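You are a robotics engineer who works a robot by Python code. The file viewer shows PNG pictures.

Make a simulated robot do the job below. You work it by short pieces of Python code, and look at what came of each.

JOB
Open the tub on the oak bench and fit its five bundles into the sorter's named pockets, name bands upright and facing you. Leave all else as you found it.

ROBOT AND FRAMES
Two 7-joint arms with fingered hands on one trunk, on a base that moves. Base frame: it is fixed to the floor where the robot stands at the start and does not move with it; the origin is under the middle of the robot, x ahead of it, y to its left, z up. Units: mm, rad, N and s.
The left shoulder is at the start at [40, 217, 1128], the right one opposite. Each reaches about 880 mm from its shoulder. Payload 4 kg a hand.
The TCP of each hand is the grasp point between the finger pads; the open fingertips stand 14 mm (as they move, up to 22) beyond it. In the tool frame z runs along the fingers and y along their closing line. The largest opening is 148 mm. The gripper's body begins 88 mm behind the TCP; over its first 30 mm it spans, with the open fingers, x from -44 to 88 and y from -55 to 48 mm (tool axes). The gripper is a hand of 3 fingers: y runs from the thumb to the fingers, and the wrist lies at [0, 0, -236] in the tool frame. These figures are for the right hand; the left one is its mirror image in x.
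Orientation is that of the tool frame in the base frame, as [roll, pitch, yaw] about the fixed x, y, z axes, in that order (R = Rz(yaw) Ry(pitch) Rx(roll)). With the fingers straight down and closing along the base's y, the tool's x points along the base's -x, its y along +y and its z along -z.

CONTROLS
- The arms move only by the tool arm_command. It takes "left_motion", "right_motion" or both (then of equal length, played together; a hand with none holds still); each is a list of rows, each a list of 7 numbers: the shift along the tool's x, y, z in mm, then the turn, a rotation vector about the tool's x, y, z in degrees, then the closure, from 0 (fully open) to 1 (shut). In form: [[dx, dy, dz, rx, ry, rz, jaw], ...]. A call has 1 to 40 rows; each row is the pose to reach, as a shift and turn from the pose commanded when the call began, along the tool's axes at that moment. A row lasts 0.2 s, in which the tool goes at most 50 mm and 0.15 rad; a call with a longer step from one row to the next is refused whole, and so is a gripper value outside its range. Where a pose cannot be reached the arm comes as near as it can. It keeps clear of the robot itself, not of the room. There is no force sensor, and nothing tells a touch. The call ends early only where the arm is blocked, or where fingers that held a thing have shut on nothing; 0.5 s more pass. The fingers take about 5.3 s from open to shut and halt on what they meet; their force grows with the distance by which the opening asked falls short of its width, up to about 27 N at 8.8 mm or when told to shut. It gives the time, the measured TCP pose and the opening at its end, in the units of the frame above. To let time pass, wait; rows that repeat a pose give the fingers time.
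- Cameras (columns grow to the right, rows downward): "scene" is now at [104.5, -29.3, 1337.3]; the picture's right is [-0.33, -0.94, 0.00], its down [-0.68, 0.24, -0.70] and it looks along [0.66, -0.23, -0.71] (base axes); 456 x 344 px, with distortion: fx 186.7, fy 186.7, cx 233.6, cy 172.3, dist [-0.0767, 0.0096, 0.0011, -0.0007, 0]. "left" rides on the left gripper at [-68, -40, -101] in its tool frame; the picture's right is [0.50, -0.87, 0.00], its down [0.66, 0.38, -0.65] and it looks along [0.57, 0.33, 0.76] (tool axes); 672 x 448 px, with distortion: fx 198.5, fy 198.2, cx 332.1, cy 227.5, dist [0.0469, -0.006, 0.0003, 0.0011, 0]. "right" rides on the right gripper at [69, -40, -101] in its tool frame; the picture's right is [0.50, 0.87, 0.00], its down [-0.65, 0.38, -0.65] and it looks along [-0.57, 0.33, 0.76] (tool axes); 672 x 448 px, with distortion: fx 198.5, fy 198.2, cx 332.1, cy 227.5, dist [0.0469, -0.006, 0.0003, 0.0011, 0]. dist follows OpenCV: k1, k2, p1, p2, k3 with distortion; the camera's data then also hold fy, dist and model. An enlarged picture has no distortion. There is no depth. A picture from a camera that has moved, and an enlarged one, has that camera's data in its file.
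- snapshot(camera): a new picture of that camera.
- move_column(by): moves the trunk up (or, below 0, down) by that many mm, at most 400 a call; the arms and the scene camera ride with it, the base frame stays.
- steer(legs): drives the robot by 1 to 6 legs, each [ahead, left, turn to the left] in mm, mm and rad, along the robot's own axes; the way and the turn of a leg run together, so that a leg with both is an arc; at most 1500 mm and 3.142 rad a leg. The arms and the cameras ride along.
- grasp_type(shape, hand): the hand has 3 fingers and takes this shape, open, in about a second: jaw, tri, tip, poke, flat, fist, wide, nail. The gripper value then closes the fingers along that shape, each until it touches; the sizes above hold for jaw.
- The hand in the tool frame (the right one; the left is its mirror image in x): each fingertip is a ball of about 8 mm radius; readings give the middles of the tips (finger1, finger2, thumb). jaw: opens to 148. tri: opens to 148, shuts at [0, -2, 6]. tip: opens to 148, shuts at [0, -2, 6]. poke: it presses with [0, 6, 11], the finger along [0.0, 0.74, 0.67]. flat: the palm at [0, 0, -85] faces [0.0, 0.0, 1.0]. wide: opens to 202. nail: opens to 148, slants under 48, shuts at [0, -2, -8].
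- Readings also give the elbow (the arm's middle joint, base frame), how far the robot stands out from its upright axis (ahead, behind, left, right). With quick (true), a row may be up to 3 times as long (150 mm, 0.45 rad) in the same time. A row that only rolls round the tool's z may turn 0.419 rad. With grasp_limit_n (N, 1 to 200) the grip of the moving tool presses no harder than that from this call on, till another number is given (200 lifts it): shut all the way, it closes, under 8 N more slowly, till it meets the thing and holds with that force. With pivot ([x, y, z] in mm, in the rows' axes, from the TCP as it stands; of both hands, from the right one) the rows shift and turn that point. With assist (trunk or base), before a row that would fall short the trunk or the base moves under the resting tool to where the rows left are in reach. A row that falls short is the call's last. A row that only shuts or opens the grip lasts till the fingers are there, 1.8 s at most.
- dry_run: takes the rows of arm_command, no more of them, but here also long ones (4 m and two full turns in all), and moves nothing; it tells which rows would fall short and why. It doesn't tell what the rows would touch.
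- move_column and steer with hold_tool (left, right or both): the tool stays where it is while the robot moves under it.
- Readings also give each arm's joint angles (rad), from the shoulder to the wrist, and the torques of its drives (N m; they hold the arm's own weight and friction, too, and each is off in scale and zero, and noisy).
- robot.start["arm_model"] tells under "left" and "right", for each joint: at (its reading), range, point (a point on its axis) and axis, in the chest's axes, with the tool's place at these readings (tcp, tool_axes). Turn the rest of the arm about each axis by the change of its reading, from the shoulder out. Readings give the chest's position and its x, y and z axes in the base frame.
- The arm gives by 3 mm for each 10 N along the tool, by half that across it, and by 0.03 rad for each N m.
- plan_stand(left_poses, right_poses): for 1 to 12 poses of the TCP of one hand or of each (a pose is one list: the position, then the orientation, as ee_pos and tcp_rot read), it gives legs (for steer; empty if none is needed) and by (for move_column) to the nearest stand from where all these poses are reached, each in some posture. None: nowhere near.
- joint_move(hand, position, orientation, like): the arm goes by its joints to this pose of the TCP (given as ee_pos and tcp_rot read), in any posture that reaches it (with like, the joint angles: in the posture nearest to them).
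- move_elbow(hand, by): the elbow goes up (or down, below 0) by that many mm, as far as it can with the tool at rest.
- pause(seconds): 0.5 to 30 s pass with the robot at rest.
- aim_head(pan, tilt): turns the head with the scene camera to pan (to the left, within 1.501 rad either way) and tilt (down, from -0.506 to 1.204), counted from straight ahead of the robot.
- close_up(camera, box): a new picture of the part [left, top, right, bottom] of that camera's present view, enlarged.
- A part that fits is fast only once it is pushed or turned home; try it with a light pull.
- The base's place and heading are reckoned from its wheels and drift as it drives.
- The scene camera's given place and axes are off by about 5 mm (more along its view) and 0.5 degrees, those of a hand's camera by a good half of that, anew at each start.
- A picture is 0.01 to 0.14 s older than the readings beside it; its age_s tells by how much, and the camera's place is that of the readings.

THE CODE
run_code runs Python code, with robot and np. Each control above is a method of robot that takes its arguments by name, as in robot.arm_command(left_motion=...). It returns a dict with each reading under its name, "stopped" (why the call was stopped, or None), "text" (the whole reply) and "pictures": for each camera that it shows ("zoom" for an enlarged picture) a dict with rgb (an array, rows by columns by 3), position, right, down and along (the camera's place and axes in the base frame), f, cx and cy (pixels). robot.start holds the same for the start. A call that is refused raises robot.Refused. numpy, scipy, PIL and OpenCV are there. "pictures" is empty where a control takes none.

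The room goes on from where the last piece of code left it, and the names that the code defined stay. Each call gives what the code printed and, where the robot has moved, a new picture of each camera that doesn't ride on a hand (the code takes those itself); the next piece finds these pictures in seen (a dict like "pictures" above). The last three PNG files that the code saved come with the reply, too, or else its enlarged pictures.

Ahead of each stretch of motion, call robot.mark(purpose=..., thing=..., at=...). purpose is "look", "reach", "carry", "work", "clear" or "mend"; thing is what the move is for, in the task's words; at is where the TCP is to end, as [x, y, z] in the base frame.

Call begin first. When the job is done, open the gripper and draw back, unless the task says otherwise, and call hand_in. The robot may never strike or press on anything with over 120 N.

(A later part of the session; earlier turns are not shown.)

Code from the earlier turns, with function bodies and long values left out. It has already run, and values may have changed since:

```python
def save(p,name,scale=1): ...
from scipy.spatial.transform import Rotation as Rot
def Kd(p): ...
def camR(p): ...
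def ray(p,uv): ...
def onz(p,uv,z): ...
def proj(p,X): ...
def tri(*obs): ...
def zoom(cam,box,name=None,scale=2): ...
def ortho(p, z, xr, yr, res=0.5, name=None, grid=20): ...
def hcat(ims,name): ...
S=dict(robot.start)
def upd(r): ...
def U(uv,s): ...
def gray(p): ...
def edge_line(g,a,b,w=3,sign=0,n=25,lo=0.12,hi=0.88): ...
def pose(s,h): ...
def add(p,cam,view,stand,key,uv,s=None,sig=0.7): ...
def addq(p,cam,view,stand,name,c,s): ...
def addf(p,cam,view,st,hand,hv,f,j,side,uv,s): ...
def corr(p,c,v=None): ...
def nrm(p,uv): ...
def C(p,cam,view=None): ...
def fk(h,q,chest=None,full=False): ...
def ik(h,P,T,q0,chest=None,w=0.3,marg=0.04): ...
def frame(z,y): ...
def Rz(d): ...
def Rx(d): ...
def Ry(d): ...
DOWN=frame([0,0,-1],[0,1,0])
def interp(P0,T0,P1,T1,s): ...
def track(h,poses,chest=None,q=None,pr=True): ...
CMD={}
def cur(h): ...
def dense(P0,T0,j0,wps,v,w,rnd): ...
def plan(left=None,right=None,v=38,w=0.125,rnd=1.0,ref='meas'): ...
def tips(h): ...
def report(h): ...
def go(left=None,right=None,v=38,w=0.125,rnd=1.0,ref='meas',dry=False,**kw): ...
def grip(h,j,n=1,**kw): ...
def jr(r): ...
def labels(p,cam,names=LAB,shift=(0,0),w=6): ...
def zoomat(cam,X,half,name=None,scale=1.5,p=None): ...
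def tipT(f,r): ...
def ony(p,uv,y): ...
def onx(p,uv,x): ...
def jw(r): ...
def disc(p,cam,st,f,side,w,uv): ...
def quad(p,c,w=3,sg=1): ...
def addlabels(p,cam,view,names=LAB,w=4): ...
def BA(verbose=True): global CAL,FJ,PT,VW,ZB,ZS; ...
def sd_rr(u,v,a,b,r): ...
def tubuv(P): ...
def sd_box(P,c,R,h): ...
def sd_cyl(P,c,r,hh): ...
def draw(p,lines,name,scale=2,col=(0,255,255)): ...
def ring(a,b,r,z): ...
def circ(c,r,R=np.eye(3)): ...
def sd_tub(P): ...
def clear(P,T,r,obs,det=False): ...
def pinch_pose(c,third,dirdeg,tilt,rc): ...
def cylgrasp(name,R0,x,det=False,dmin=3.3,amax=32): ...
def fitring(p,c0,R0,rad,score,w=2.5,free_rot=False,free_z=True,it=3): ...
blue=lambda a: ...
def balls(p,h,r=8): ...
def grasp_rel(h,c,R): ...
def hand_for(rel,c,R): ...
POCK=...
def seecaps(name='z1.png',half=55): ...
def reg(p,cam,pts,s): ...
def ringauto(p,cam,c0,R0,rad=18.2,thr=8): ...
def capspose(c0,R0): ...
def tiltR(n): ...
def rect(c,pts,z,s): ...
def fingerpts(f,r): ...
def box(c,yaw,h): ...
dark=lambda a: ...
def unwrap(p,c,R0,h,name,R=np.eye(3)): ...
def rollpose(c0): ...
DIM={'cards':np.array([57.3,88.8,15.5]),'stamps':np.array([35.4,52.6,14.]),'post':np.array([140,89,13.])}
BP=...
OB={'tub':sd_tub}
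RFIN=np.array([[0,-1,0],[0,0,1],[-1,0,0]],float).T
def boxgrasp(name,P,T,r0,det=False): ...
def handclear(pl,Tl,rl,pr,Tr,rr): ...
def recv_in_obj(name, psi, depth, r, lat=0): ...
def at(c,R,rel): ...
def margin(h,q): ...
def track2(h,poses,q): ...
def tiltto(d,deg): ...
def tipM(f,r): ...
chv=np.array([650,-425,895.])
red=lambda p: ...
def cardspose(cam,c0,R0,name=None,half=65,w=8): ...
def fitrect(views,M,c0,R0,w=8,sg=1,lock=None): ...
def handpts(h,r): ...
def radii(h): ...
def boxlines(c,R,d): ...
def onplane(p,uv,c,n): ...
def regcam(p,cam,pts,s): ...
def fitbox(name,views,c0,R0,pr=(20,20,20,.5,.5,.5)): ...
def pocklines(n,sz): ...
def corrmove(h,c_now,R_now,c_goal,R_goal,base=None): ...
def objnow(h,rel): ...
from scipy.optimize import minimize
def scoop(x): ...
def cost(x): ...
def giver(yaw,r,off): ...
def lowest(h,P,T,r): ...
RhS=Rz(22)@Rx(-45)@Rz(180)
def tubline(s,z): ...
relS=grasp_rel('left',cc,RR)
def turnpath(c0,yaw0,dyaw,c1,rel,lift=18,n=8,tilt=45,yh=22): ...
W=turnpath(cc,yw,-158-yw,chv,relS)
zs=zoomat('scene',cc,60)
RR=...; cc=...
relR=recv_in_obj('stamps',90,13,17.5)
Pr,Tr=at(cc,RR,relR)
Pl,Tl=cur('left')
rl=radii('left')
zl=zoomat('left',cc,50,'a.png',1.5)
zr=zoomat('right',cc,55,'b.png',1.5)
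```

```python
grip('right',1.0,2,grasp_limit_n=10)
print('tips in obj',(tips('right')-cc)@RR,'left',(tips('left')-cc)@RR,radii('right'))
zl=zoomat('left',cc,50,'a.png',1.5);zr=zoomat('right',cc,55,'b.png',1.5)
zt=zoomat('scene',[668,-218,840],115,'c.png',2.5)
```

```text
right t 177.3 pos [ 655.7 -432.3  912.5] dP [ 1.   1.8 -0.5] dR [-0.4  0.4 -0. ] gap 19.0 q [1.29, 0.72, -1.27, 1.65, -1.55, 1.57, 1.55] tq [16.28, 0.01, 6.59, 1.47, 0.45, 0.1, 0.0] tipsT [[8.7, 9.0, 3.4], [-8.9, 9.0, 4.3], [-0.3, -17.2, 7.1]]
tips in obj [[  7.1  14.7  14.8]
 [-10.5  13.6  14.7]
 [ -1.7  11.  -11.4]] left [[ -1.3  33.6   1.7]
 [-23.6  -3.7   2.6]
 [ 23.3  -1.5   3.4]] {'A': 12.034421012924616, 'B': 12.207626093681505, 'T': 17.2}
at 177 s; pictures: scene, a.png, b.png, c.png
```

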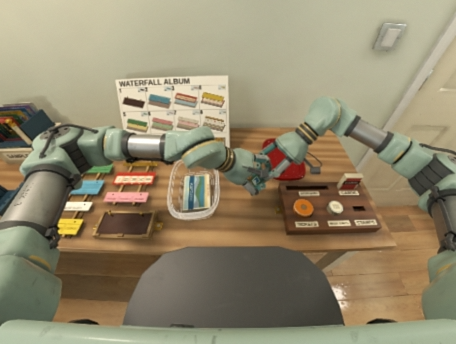

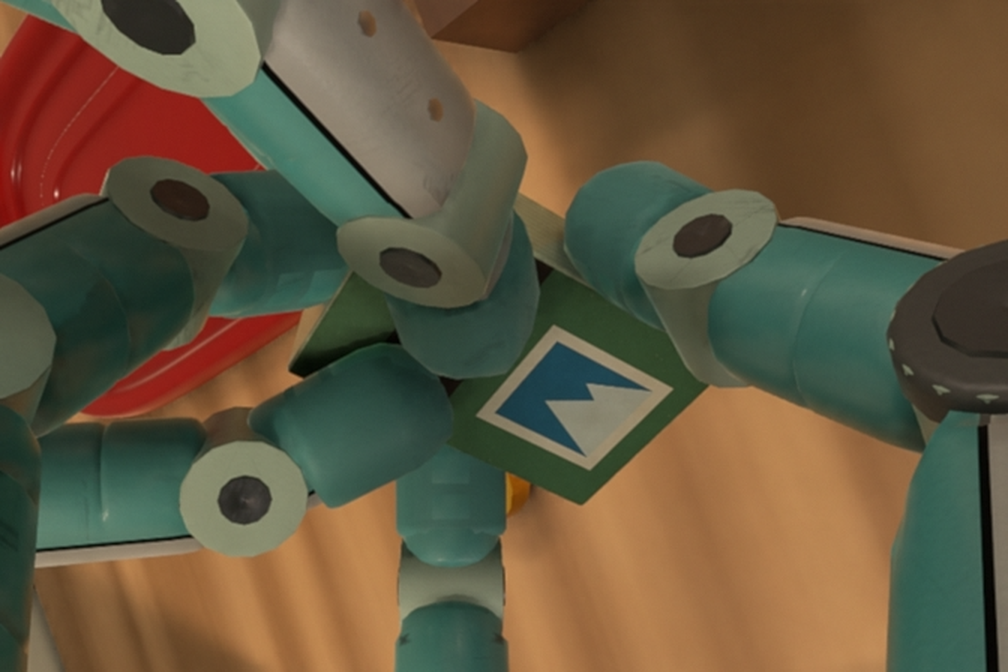

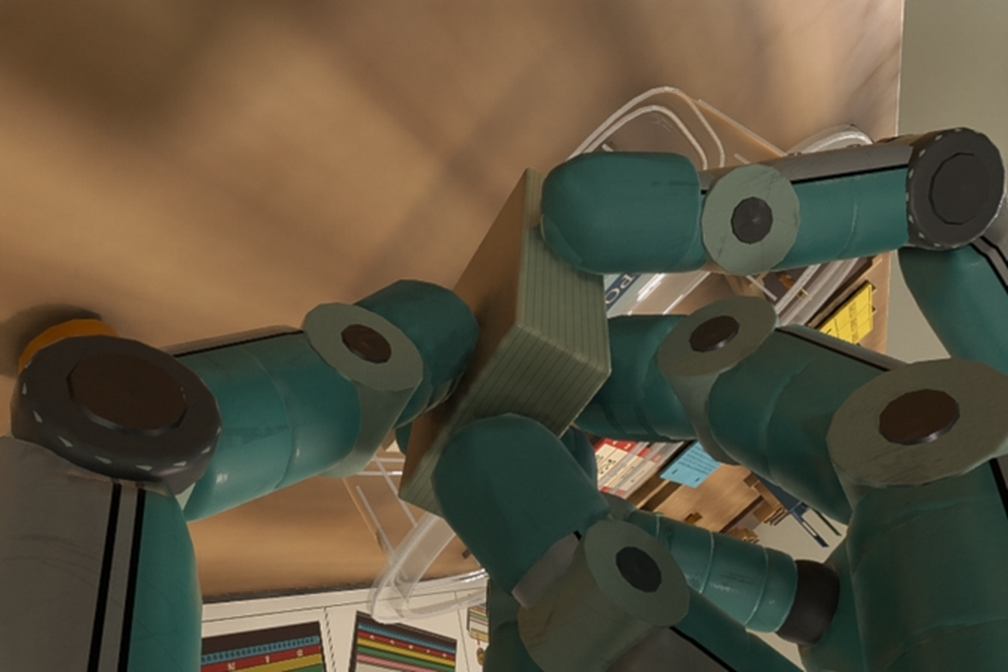

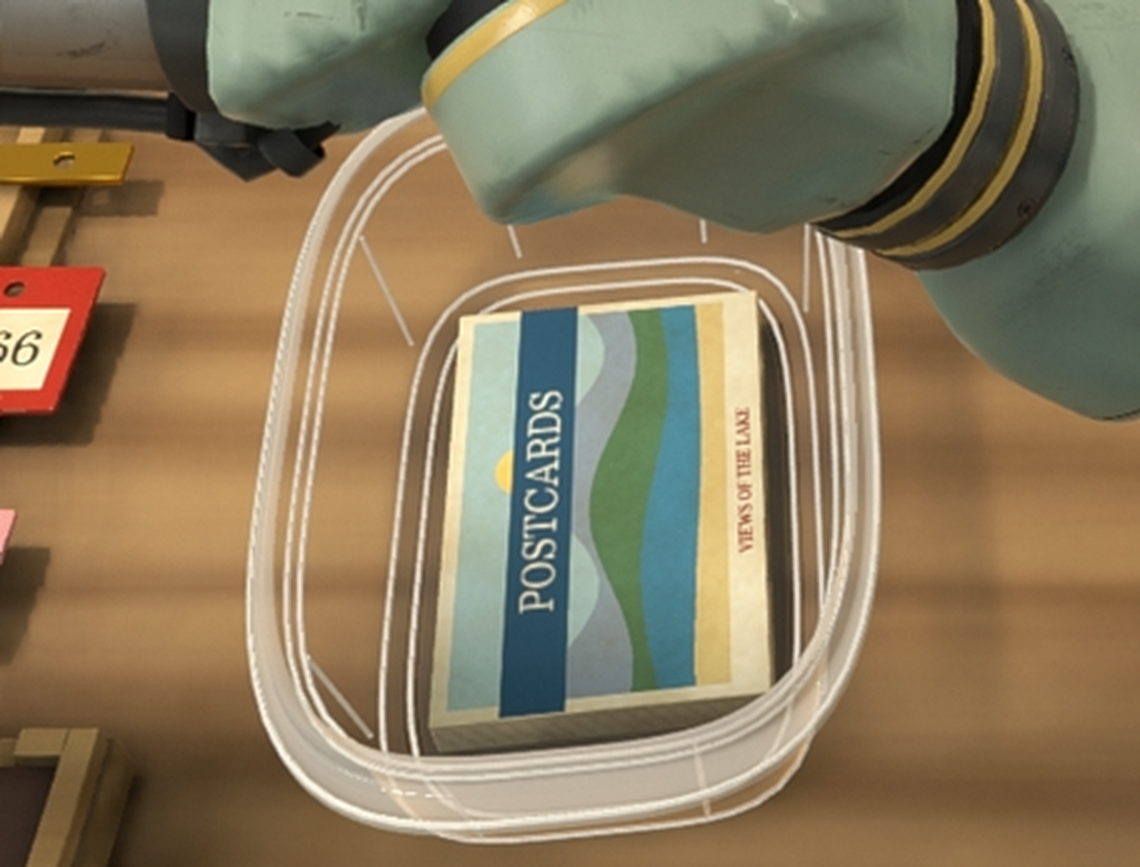

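```python
relS2=grasp_rel('right',cc,RR)
Pl,Tl=cur('left')
robot.mark(purpose='clear',thing='stamps bundle',at=(Pl-Tl[:,2]*45).tolist())
grip('left',jr(37),2)
print(radii('left'),radii('right'),S['right_fingertips'])
if min(radii('left').values())>33:
    go(left=[(Pl-Tl[:,2]*45,Tl,jr(55),15)])
c2,R2=objnow('right',relS2)
zl=zoomat('left',c2,50);zr=zoomat('right',c2,55)
draw(C(zl,'left'),boxlines(c2,R2,DIM['stamps']),'a.png',2,col=(255,0,255));draw(C(zr,'right'),boxlines(c2,R2,DIM['stamps']),'b.png',2,col=(255,0,255))
```

```text
left t 178.7 pos [ 651.2 -425.7  908.7] dP [ 1.2 -0.3  1.7] dR [-0.1 -0.2 -0.1] gap 57.2 q [1.46, 0.45, -1.6, 2.08, -2.39, 1.03, -1.73] tq [15.96, -0.26, 6.31, -0.16, -0.27, -0.36, 0.18] tipsT [[-31.6, 18.9, 5.9], [32.1, 18.8, 6.0], [-0.3, -36.6, 6.0]]
{'A': 37.199415461480484, 'B': 36.816402759588264, 'T': 36.6} {'A': 11.751408311032398, 'B': 11.524613391789286, 'T': 17.2} [[8.2, 9.3, 2.7], [-8.4, 8.5, 2.9], [-0.3, -17.2, 7.1]]
left t 180.8 pos [ 638.1 -396.5  940.5] dP [-1.3  0.7 -0.6] dR [-0. -0.  0.] gap 92.8 q [1.52, 0.54, -1.57, 2.18, -2.32, 1.06, -1.74] tq [15.98, 0.64, 6.63, 0.0, -0.14, -0.4, 0.02] tipsT [[-46.8, 27.5, 5.8], [46.7, 27.8, 5.7], [-0.6, -53.6, 6.2]]
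at 181 s; pictures: scene, a.png, b.png
```

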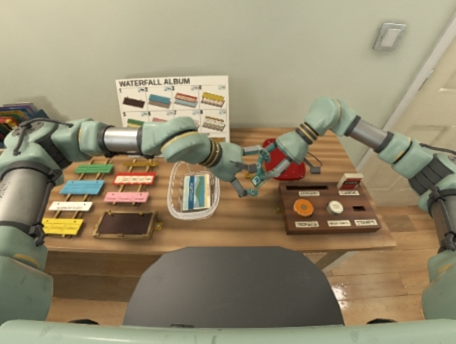

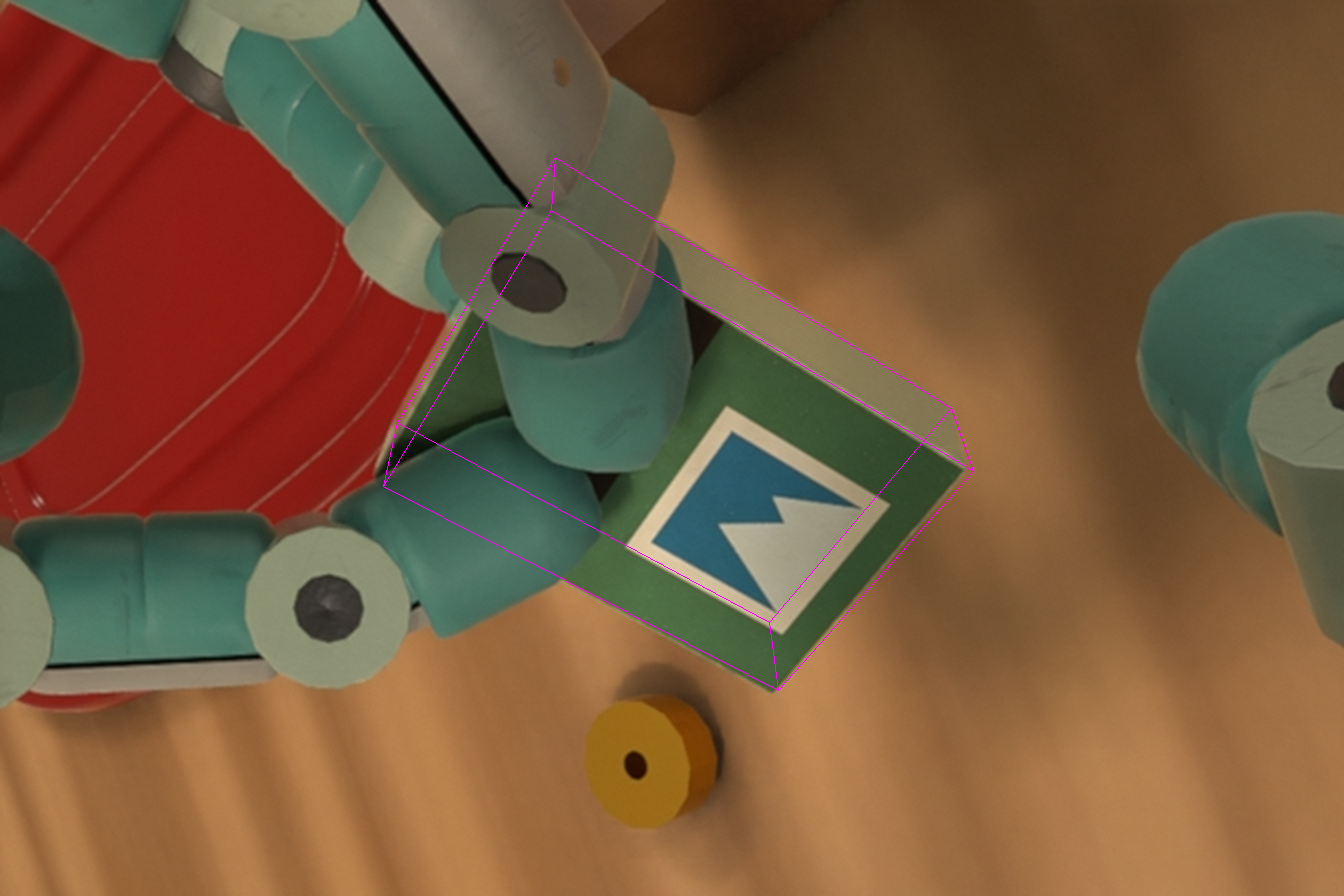

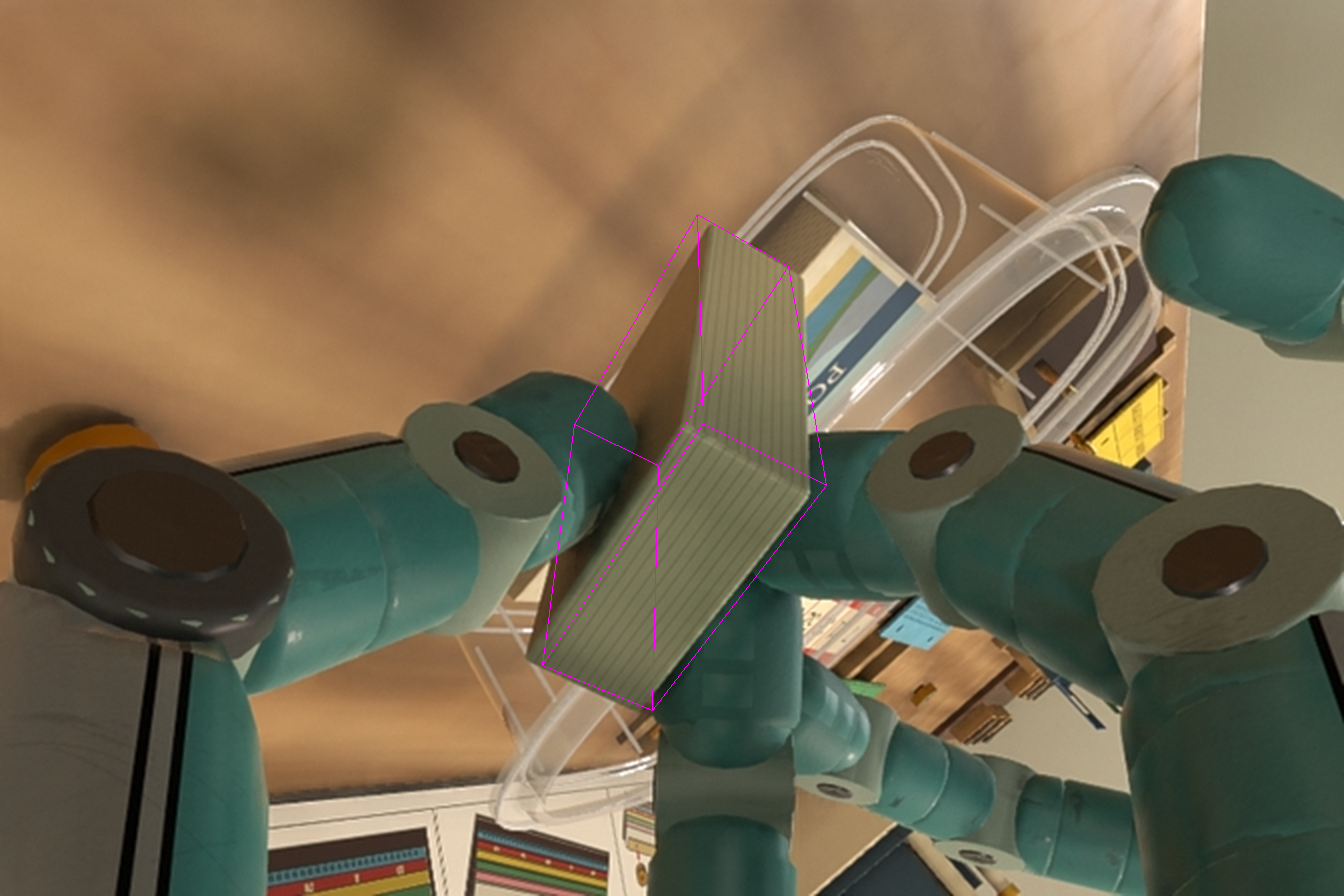

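```python
cs1,Rs1=fitbox('stamps',[(C(zl,'left'),{(1,-1,1):(970,467),(-1,-1,1):(774,695),(-1,1,1):(374,478)},2),(C(zr,'right'),{(1,-1,-1):(708,222),(1,-1,1):(803,275),(1,1,-1):(686,422),(1,1,1):(812,491),(-1,1,-1):(525,657),(-1,1,1):(642,708)},2)],c2,R2)
print(Rot.from_matrix(R2.T@Rs1).as_rotvec(degrees=True))
relS2=grasp_rel('right',cs1,Rs1)
ct=C(zt,'scene');X=np.array([onz(ct,U(u,2.5),814.5) for u in [(459,317),(755,291),(770,693),(429,728)]]);print(X,X.mean(0),np.linalg.norm(X-np.roll(X,1,0),axis=1))
d=X[0]+X[1]-X[2]-X[3];yp=np.degrees(np.arctan2(d[1],d[0]));print(yp)
OB.pop('stamps',None);BP['post']=(np.r_[X.mean(0)[:2]+[-0.3,0.7],808.2],Rz(yp));cP,RP=BP['post'];print(tubuv(cP[None]))
def pg(x,yaw,z=818.3):
    r,du,dv=x;T=RP@Rz(yaw)@DOWN;P=cP+RP@[du,dv,0];P[2]=z;return P,T,r
for yaw in (0,5,10,15,20,30):
    def cost(x): return -clear(*pg(x,yaw),['tub','post'])
    a=np.radians(yaw);r0=107/(np.cos(a)+np.sin(np.radians(30)+a))
    bs=None
    for du in (-25,-15,-5,0):
        x0=np.array([r0,du,-53.5+r0*np.cos(a)]);so=minimize(cost,x0,method='Nelder-Mead',options=dict(maxfev=300,initial_simplex=np.r_[[x0],x0+np.eye(3)]))
        if bs is None or so.fun<bs.fun: bs=so
    P,T,r=pg(bs.x,yaw);print(yaw,bs.x,boxgrasp('post',P,T,r,True))
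```

```text
fitbox [ 651.6 -425.5  896.5] rot vs guess [3.2 1.9 0.7] res mm [0.3, 0.2, 0.3, 0.5, 0.1, 0.1, 0.2, 0.6, 0.7]
[-3.7  0.1  0.9]
[[ 731.7 -167.8  814.5]
 [ 740.9 -256.   814.5]
 [ 602.  -270.9  814.5]
 [ 592.6 -183.1  814.5]] [ 666.8 -219.4  814.5] [139.9  88.7 139.7  88.3]
6.202165795595687
[[ 0.6]
 [-1.4]]
0 [70.9 -4.2 18.8] ({'Aself': 2.5, 'Atub': 0.4, 'Bself': 2.5, 'Btub': 0.4, 'Tself': 1.2, 'Ttub': 0.4}, {'A': (65.91216345068183, [-62.6, 52.5, 3.1]), 'B': (65.91216345068183, [54.2, 52.5, 3.1]), 'T': (69.66216345068183, [-4.2, -52.4, 3.1])})
5 [ 68.1 -21.7  16.5] ({'Atub': -0.2, 'Bself': 3.9, 'Btub': -0.5, 'Tself': 0.3, 'Ttub': -0.5}, {'A': (60.3560018223846, [-77.8, 42.7, 3.1]), 'B': (61.1060018223846, [29.5, 52.4, 3.1]), 'T': (67.6060018223846, [-15.7, -52.3, 3.1])})
10 [ 64.8 -15.6  13.3] ({'Aself': -0.1, 'Atub': 1.0, 'Bself': 3.3, 'Btub': -1.3, 'Tself': -0.5, 'Ttub': -1.3}, {'A': (64.75336233860173, [-77.9, 35.9, 3.1]), 'B': (59.50336233860173, [31.1, 52.5, 3.1]), 'T': (64.75336233860173, [-4.1, -52.0, 3.1])})
15 [ 62.7 -24.4  10.3] ({'Atub': 1.0, 'Bself': 3.2, 'Btub': -1.6, 'Tself': -0.8, 'Ttub': -1.6}, {'A': (53.92562887479017, [-77.9, 24.6, 3.1]), 'B': (58.17562887479017, [17.8, 52.5, 3.1]), 'T': (62.67562887479017, [-7.8, -51.7, 3.1])})
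20 [ 61.1 -24.3   7.3] ({'Atub': 1.0, 'Bself': 2.7, 'Btub': -1.7, 'Tself': -1.0, 'Ttub': -1.7}, {'A': (52.803530485590606, [-77.8, 16.7, 3.1]), 'B': (57.553530485590606, [13.6, 52.5, 3.1]), 'T': (61.053530485590606, [-2.9, -51.5, 3.1])})
30 [ 59.6 -30.4   1.4] ({'Atub': -0.6, 'Bself': 1.8, 'Btub': -1.7, 'Tself': -1.0, 'Ttub': -1.7}, {'A': (46.087015674788816, [-77.9, 1.4, 3.1]), 'B': (57.337015674788816, [-0.9, 52.3, 3.1]), 'T': (59.587015674788816, [0.2, -51.5, 3.1])})
at 181 s; pictures: none, as the robot has not moved
```

```python
Pp,Tp,rp=pg([70.5,-2,18.6],-120)
relL=(RP.T@(Pp-cP),RP.T@Tp);Plh,Tlh=at(chv,RhS,relL)
track('left',[(Pp+[0,0,80],Tp),(Pp,Tp),(Pp+[0,0,90],Tp),(Pp+[0,-60,110],Rz(100)@Tp),(Plh,Tlh)])
for dep in (22,30,36):
    relR=recv_in_obj('post',30,dep,19);Pr,Tr=at(chv,RhS,relR);print(dep,[handclear(Plh,Tlh,66,Pr-Tr[:,2]*d,Tr,29) for d in (90,60,30,0)],handclear(Plh,Tlh,76,Pr,Tr,15))
cg=np.array([*POCK['stamps'],ZS+26.3+10]);Pf,Tf=hand_for(relS2,cg,RFIN);Pq,Tq=cur('right');Pl0,Tl0=cur('left')
Rw=[(Pq+[3,-35,12],interp(Pq,Tq,Pf,Tf,0.08)[1],1.0,25),(Pf+[5,25,32],Tf,1.0),(Pf+[0,0,10],Tf,1.0,20),(Pf,Tf,1.0,8)]
Lw=[(Pl0+[0,35,12],interp(Pl0,Tl0,Pp,Tp,0.15)[1],jr(57),25),(np.array([655,-260,935]),interp(Pl0,Tl0,Pp,Tp,0.8)[1],jr(rp),25),(Pp+[0,0,78],Tp,jr(rp),18)]
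rows,ab=plan(Lw,Rw)
print([handclear(a[0],a[1],60,b[0],b[1],14)[0] for a,b in zip(ab['left'],ab['right'])][:6],[round(clear(a[0],a[1],70,['tub'])) for a in ab['left']])
d=go(left=Lw+[(Pp,Tp)],right=Rw,dry=True)
```

```text
left [ 662.5 -200.4  898.3] err 0.0 max 0.0 [1.84, 0.56, -1.93, 1.87, -1.87, 1.55, -2.76] elbow [ 549.4   45.4 1203. ]
left [ 662.5 -200.4  818.3] err 0.0 max 0.0 [1.68, 0.54, -1.98, 1.84, -1.98, 1.43, -2.68] elbow [ 560.1   40.2 1152.1]
left [ 662.5 -200.4  908.3] err 0.0 max 0.0 [1.86, 0.56, -1.92, 1.87, -1.85, 1.57, -2.78] elbow [ 547.8   45.9 1208.6]
left [ 662.5 -260.4  928.3] err 0.0 max 0.0 [1.77, 0.44, -1.72, 1.8, -1.96, 1.76, -1.01] elbow [ 571.6    2.6 1189. ]
left [ 654.1 -429.8  915.3] err 0.0 max 0.0 [1.14, 0.38, -1.18, 2.05, -2.52, 1.41, 1.0] elbow [554.9 -13.8 990.6]
22 [(np.float64(54.6), 'A', 'T'), (np.float64(32.5), 'A', 'T'), (np.float64(21.5), 'A', 'T'), (np.float64(20.1), 'A', 'T')] (np.float64(24.3), 'A', 'T')
30 [(np.float64(48.1), 'A', 'T'), (np.float64(28.1), 'A', 'T'), (np.float64(20.4), 'A', 'T'), (np.float64(20.4), 'A', 'T')] (np.float64(23.6), 'A', 'T')
36 [(np.float64(43.4), 'A', 'T'), (np.float64(25.6), 'A', 'T'), (np.float64(20.2), 'A', 'T'), (np.float64(20.6), 'A', 'T')] (np.float64(23.7), 'A', 'T')
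[np.float64(23.7), np.float64(24.4), np.float64(39.8), np.float64(63.8), np.float64(91.5), np.float64(123.6)] [59, 56, 50, 47, 45, 46, 43, 44, 49, 51, 49, 43, 33, 24, 18, 17, 17]
17 rows: every row is in reach
left fingertips at the last pose, as now bent (base frame): [[669.0, -255.0, 812.0], [707.0, -169.0, 812.0], [614.0, -179.0, 812.0]]
right fingertips at the last pose, as now bent (base frame): [[562.0, -743.0, 881.0], [562.0, -727.0, 881.0], [588.0, -735.0, 880.0]]
at 181 s; pictures: scene
```

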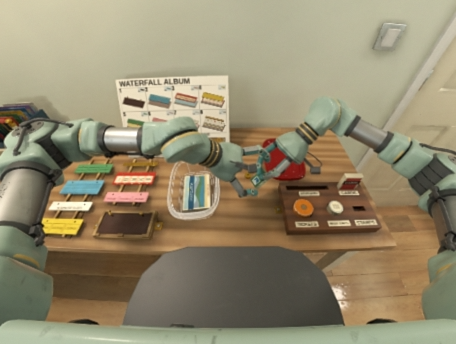

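```python
robot.mark(purpose='carry',thing='stamps bundle',at=(Pf-[0,0,28]).tolist())
go(left=Lw,right=Rw)
c2,R2=objnow('right',relS2);print(c2,Rot.from_matrix(R2@RFIN.T).as_rotvec(degrees=True))
zf=zoomat('right',[*POCK['stamps'],ZS+20],65,'a.png',2);zs=zoomat('scene',[*POCK['stamps'],ZS+22],50,'b.png',2.5)
```

```text
left t 184.5 pos [ 662.  -201.1  895.8] dP [-0.5 -0.7 -0.5] dR [0.1 0.2 0.3] gap 124.2 q [1.86, 0.56, -1.96, 1.88, -1.85, 1.52, -2.75] tq [16.66, -1.65, 5.68, -2.27, -0.04, 0.03, 0.07] tipsT [[-61.6, 35.5, 5.3], [59.9, 35.0, 5.8], [-0.2, -69.1, 5.6]]
right t 184.5 pos [ 570.7 -735.3  883.9] dP [-1.4 -1.2 -3.2] dR [ 0.3 -0.1  0.1] gap 17.9 q [1.62, 1.36, -1.65, 2.15, -2.18, 1.79, 0.24] tq [8.45, -2.96, 5.96, 0.68, -0.13, -0.12, 0.0] tipsT [[7.9, 8.6, 2.3], [-7.3, 8.3, 3.3], [-0.3, -17.2, 7.1]]
[ 577.6 -736.6  867. ] [ 0.3 -0.1  0.1]
at 185 s; pictures: scene, a.png, b.png
```

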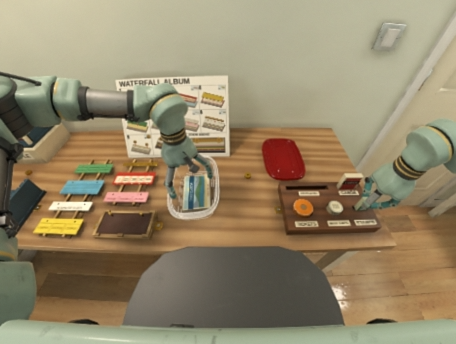

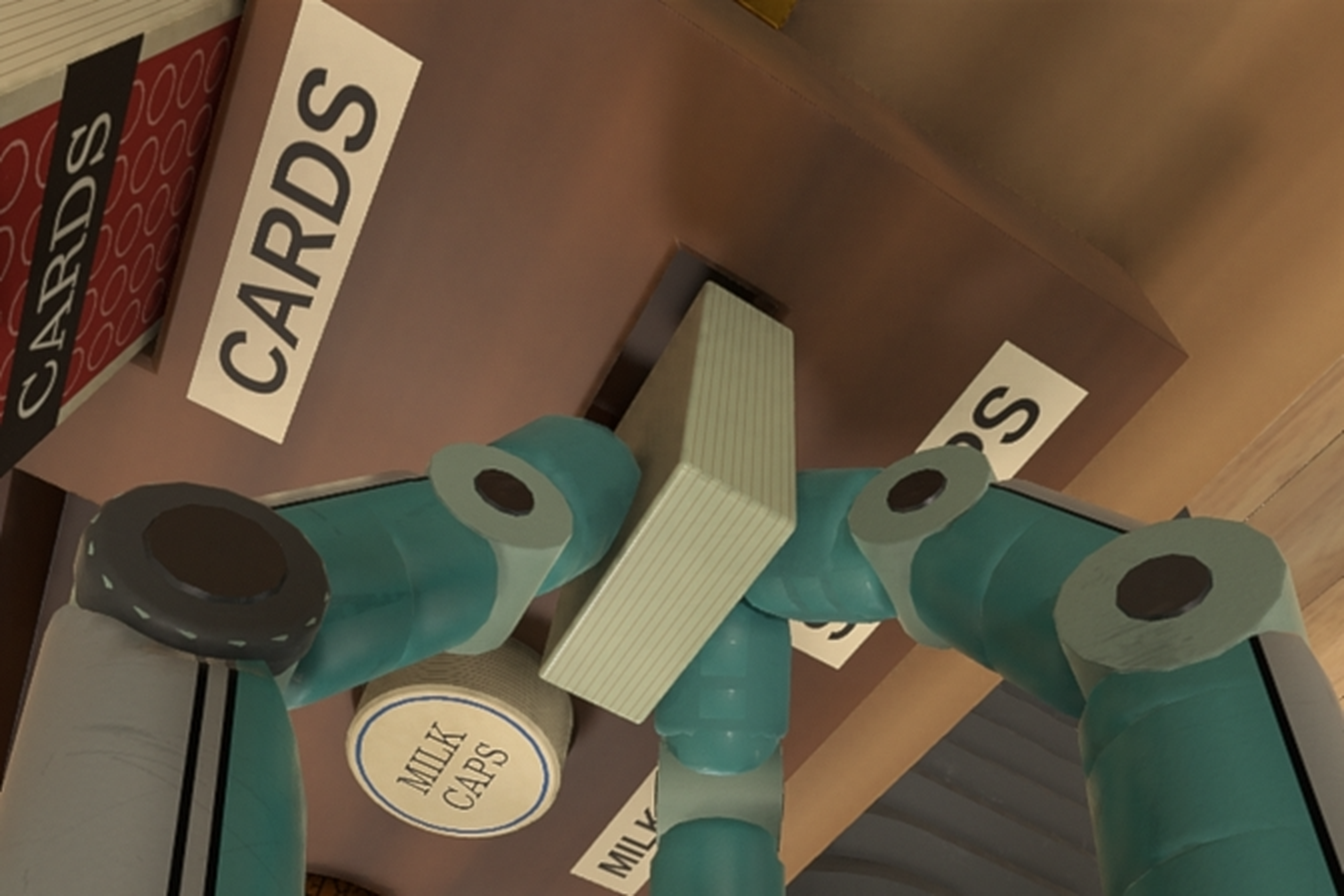

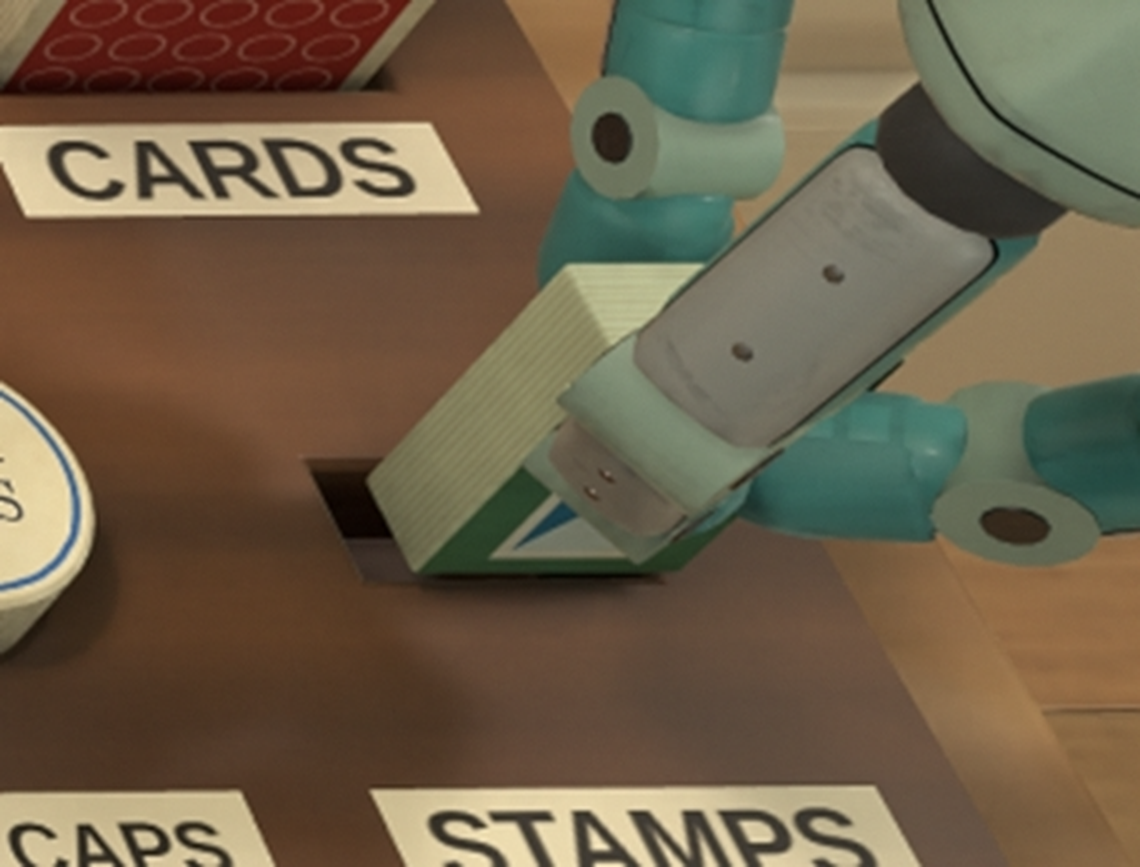

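```python
cf=regcam(zf,'right',dict(caTL=(187,398),caBL=(283,443),caBR=(423,62),stTR=(1006,340),stBR=(1088,393),stBL=(837,670),miTL=(570,872)),2)
cs=regcam(zs,'scene',dict(caTR=(430,122),caBR=(481,212),caBL=(25,218),stTL=(369,789),stTR=(876,786),miTR=(241,790)),2.5)
Of={(1,-1,-1):(707,279),(1,-1,1):(793,330),(1,1,-1):(683,459),(1,1,1):(798,524),(-1,1,-1):(537,675),(-1,1,1):(641,726)}
Os={(-1,1,-1):(566,263),(-1,-1,-1):(365,482),(-1,-1,1):(416,576),(1,-1,1):(680,572)}
c1,R1=fitbox('stamps',[(cf,Of,2),(cs,Os,2.5)],c2,RFIN);print('bottom',c1-R1[:,1]*26.3)
print([onz(cf,U(u,2),ZS) for u in [(678,241),(790,308)]],[onz(cs,U(u,2.5),ZS) for u in [(291,448),(362,585),(667,583)]])
print(CMD['right'][0],cur('right')[0])
```

```text
reg rot [0.05, -0.21, -0.1] t [-2.9 -1.8 -0.5] res 0.8
reg rot [0.05, -0.01, -0.02] t [ 0.5 -0.3 -0.2] res 1.2
fitbox [ 575.9 -737.   864.6] rot vs guess [-0.2  0.5 -0.4] res mm [0.6, 0.3, 0.4, 0.7, 0.4, 0.8, 0.7, 0.5, 0.4, 0.2]
bottom [ 575.6 -737.1  838.3]
[array([ 588.9, -756. ,  833.9]), array([ 569.6, -756.1,  833.9])] [array([ 590.9, -714.3,  833.9]), array([ 569.4, -714.6,  833.9]), array([ 569.3, -756.1,  833.9])]
[ 572.1 -734.1  887.1] [ 570.7 -735.3  883.9]
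at 185 s; pictures: none, as the robot has not moved
```

```python
relS3=grasp_rel('right',c1,R1)
cg=np.array([579.3,-735.4,ZS+26.3+2.2])
Pn,Tn=corrmove('right',c1,R1,cg,RFIN);Pn=Pn+0.4*(cur('right')[0]-CMD['right'][0])
robot.mark(purpose='carry',thing='stamps bundle',at=(Pn-[0,0,21]).tolist())
go(right=[(Pn,Tn,1.0,3)],ref='cmd',w=0.02)
c2,R2=objnow('right',relS3);print(c2,c2-R2[:,1]*26.3,Rot.from_matrix(R2@RFIN.T).as_rotvec(degrees=True))
zf=zoomat('right',[*POCK['stamps'],ZS+20],65,'a.png',2);zs=zoomat('scene',[*POCK['stamps'],ZS+22],50,'b.png',2.5)
```

```text
right t 185.8 pos [ 573.2 -734.4  880.2] dP [-1.6 -1.3 -3.4] dR [ 0.6 -0.2 -0.5] gap 17.9 q [1.61, 1.37, -1.65, 2.15, -2.17, 1.75, 0.25] tq [8.44, -3.21, 6.21, 0.26, -0.03, -0.1, -0.03] tipsT [[7.9, 8.6, 2.3], [-7.3, 8.3, 3.3], [-0.3, -17.2, 7.1]]
[ 578.6 -736.   860.9] [ 578.6 -735.8  834.6] [ 0.3 -0.1 -0.6]
at 186 s; pictures: scene, a.png, b.png
```

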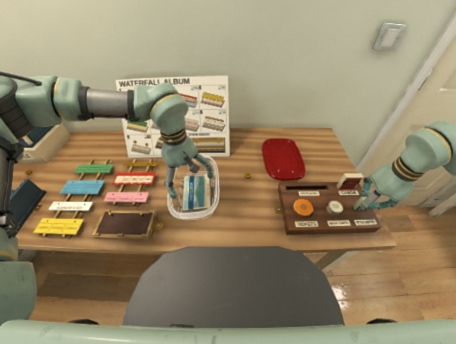

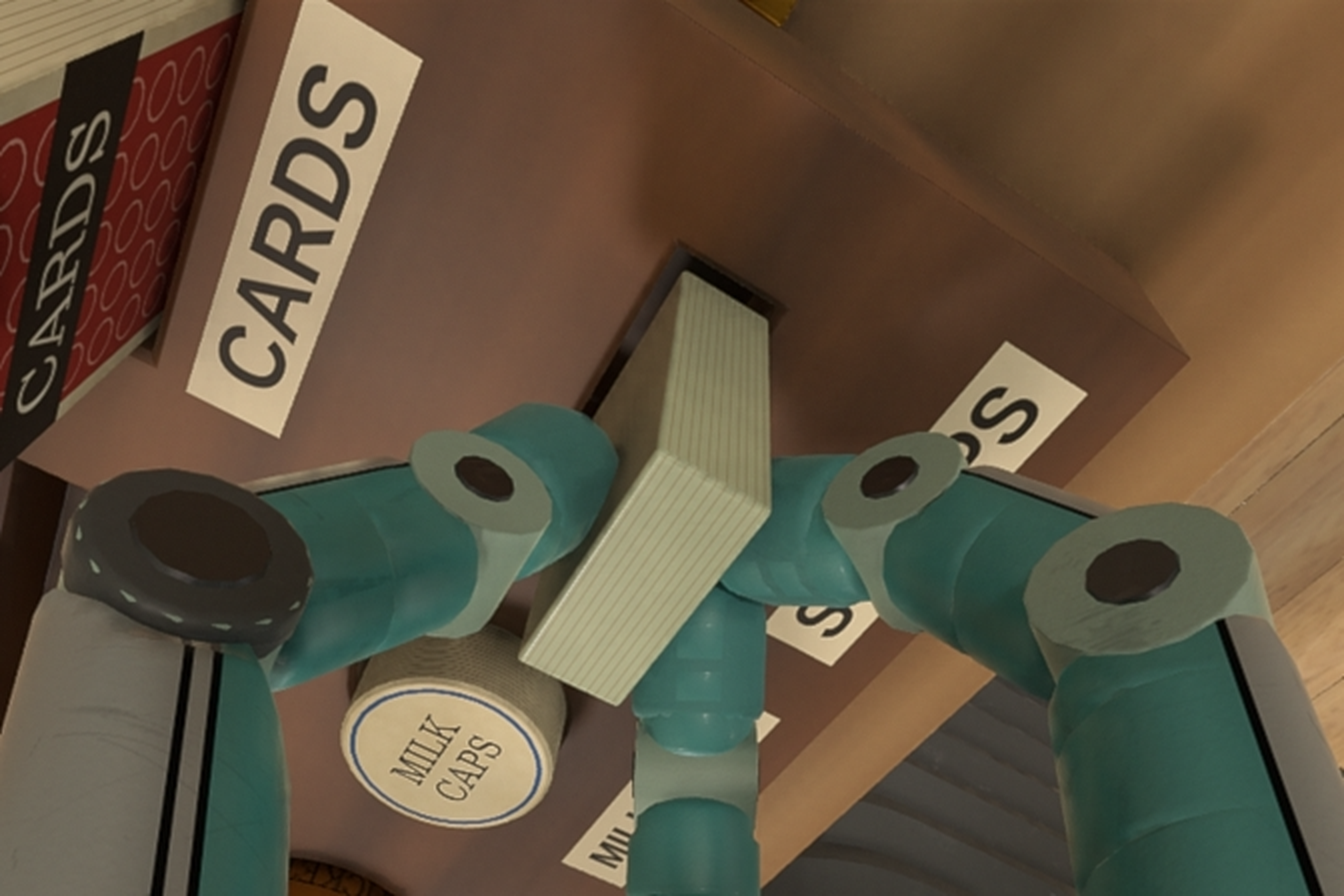

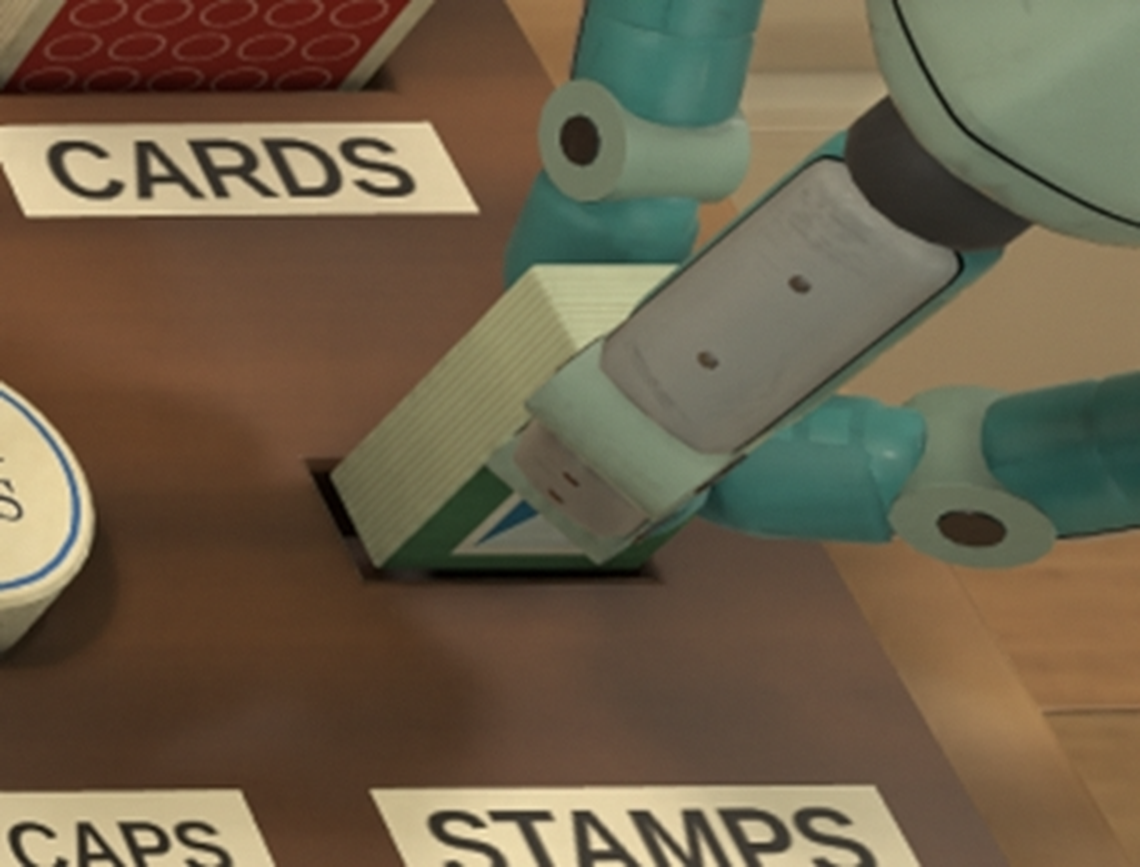

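```python
P,T=CMD['right'];P=P+[0.6,0.2,0]
go(right=[(P-[0,0,4],T,1.0,2.5),(P-[0,0,20.5],T,1.0,5.5)],ref='cmd',rnd=0.5)
c2,R2=objnow('right',relS3);print(c2,c2-R2[:,1]*26.3,Rot.from_matrix(R2@RFIN.T).as_rotvec(degrees=True))
zf=zoomat('right',[*POCK['stamps'],ZS+20],65,'a.png',1.5);zs=zoomat('scene',[*POCK['stamps'],ZS+22],50,'b.png',2)
pl=robot.snapshot(camera='left')['pictures']['left'];save(pl,'c.png',2)
```

```text
right t 187.3 pos [ 573.1 -733.1  859.1] dP [-2.3 -0.2 -4. ] dR [ 0.6 -0.2 -0.5] gap 17.9 q [1.56, 1.36, -1.66, 2.14, -2.19, 1.69, 0.28] tq [8.68, -2.3, 5.77, 1.01, -0.13, -0.11, 0.02] tipsT [[7.9, 8.6, 2.3], [-7.3, 8.3, 3.3], [-0.3, -17.2, 7.1]]
[ 578.5 -734.6  839.8] [ 578.5 -734.5  813.5] [ 0.3 -0.1 -0.6]
at 187 s; pictures: scene, a.png, b.png, c.png
```

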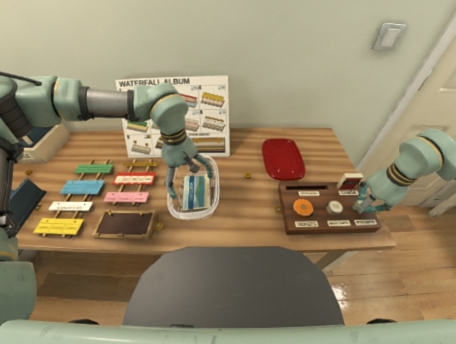

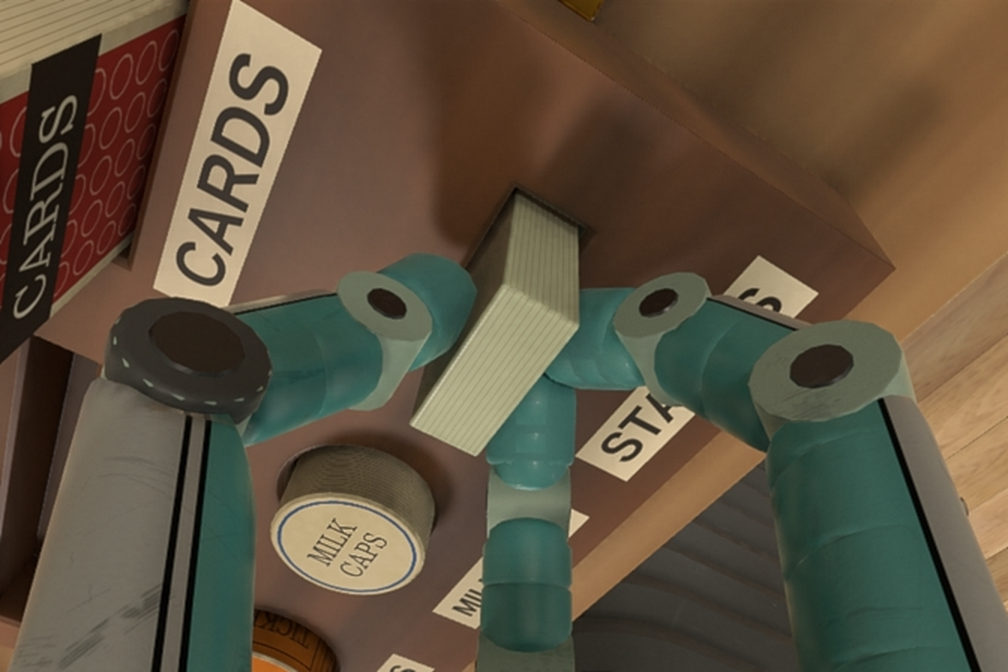

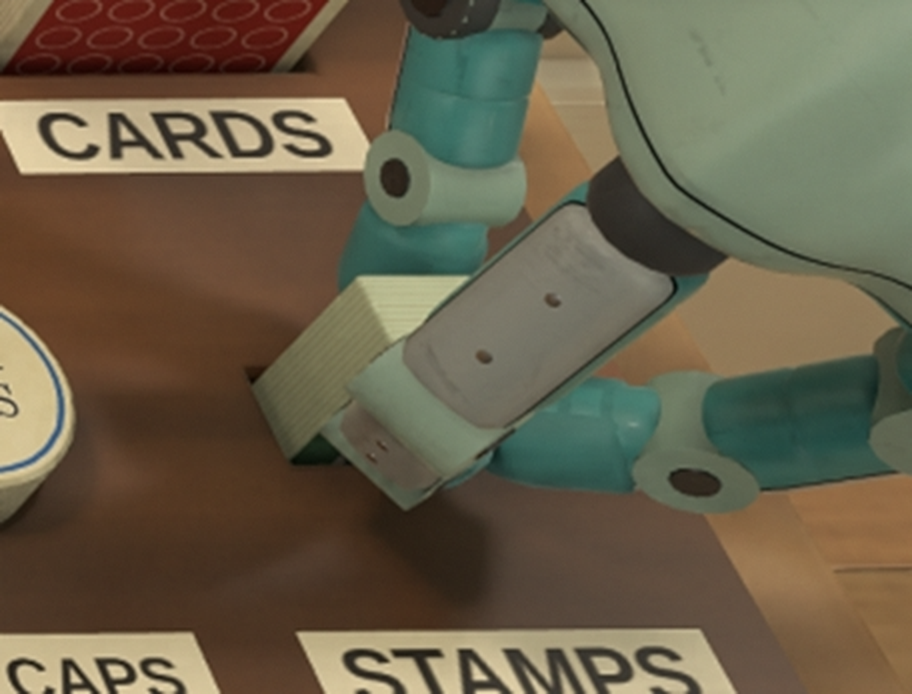

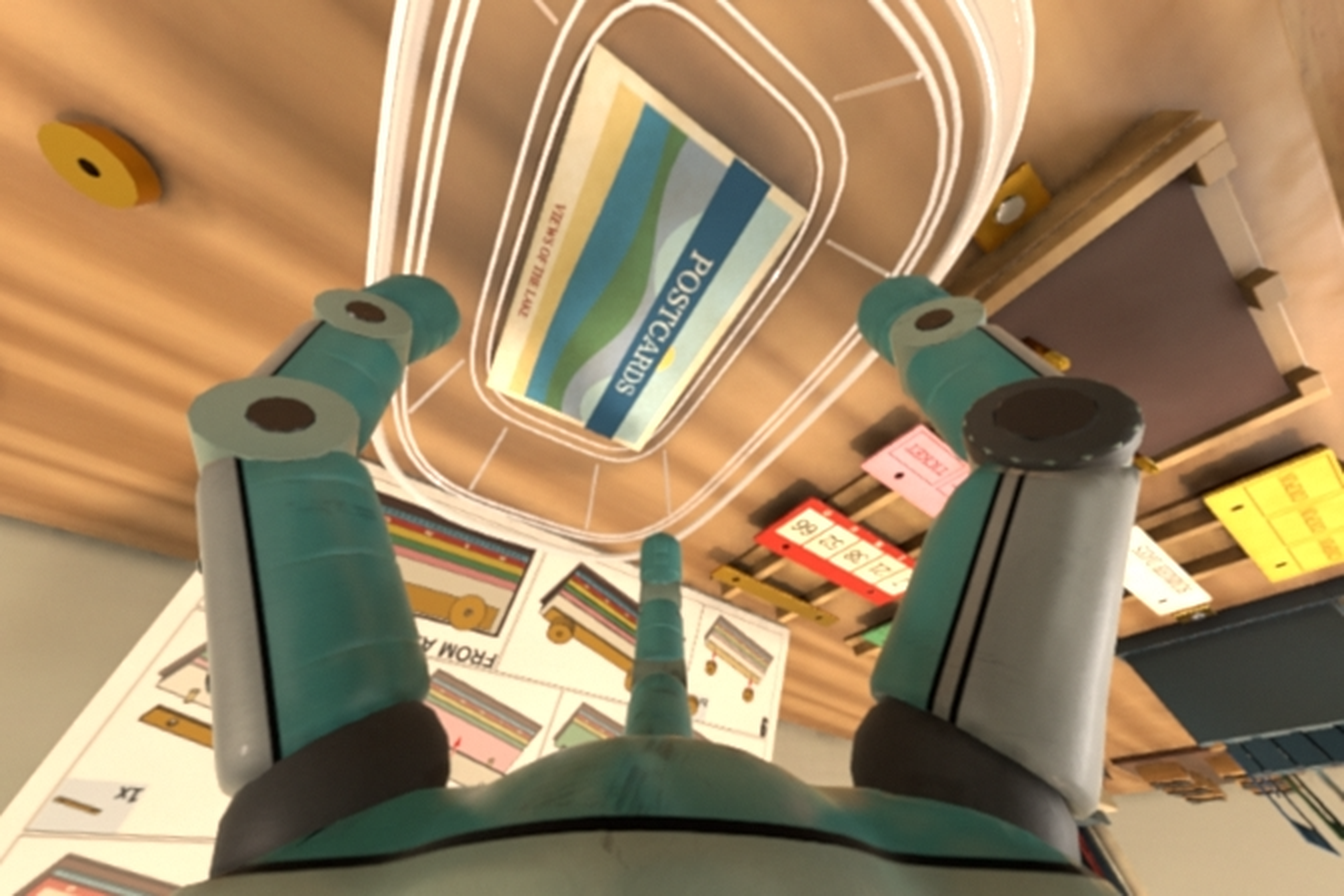

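```python
def tf(cam,p,uv,s,h):
    P,T=cur(h);o,v=ray(C(p,cam),U(uv,s));return np.round(T.T@v*1000)
print(tf('right',zf,(501,286),1.5,'right'),tf('right',zf,(476,456),1.5,'right'))
P,T=CMD['right']
robot.mark(purpose='work',thing='stamps bundle',at=(P-[0,0,3.5]).tolist())
go(right=[(P-[0,0,3.5],T,1.0,2.5)],ref='cmd',rnd=0.5)
c2,R2=objnow('right',relS3);print(c2,c2-R2[:,1]*26.3,Rot.from_matrix(R2@RFIN.T).as_rotvec(degrees=True))
zf=zoomat('right',[*POCK['stamps'],ZS+20],65,'a.png',1.5)
zl=zoom('left',[150,0,555,270],'b.png',2)
```

```text
[-441.  257.  860.] [-621.  321.  715.]
right t 188.1 pos [ 574.2 -732.7  858.6] dP [-1.2  0.2 -1. ] dR [ 0.6 -0.4 -0.3] gap 17.9 q [1.55, 1.36, -1.66, 2.14, -2.19, 1.68, 0.28] tq [6.75, -0.9, 4.5, 0.85, -0.02, 0.15, -0.03] tipsT [[7.0, 7.6, 2.6], [-6.9, 7.4, 2.9], [-0.3, -17.2, 7.1]]
[ 579.6 -734.2  839.3] [ 579.7 -734.1  813. ] [ 0.3 -0.2 -0.3]
at 188 s; pictures: scene, a.png, b.png
```

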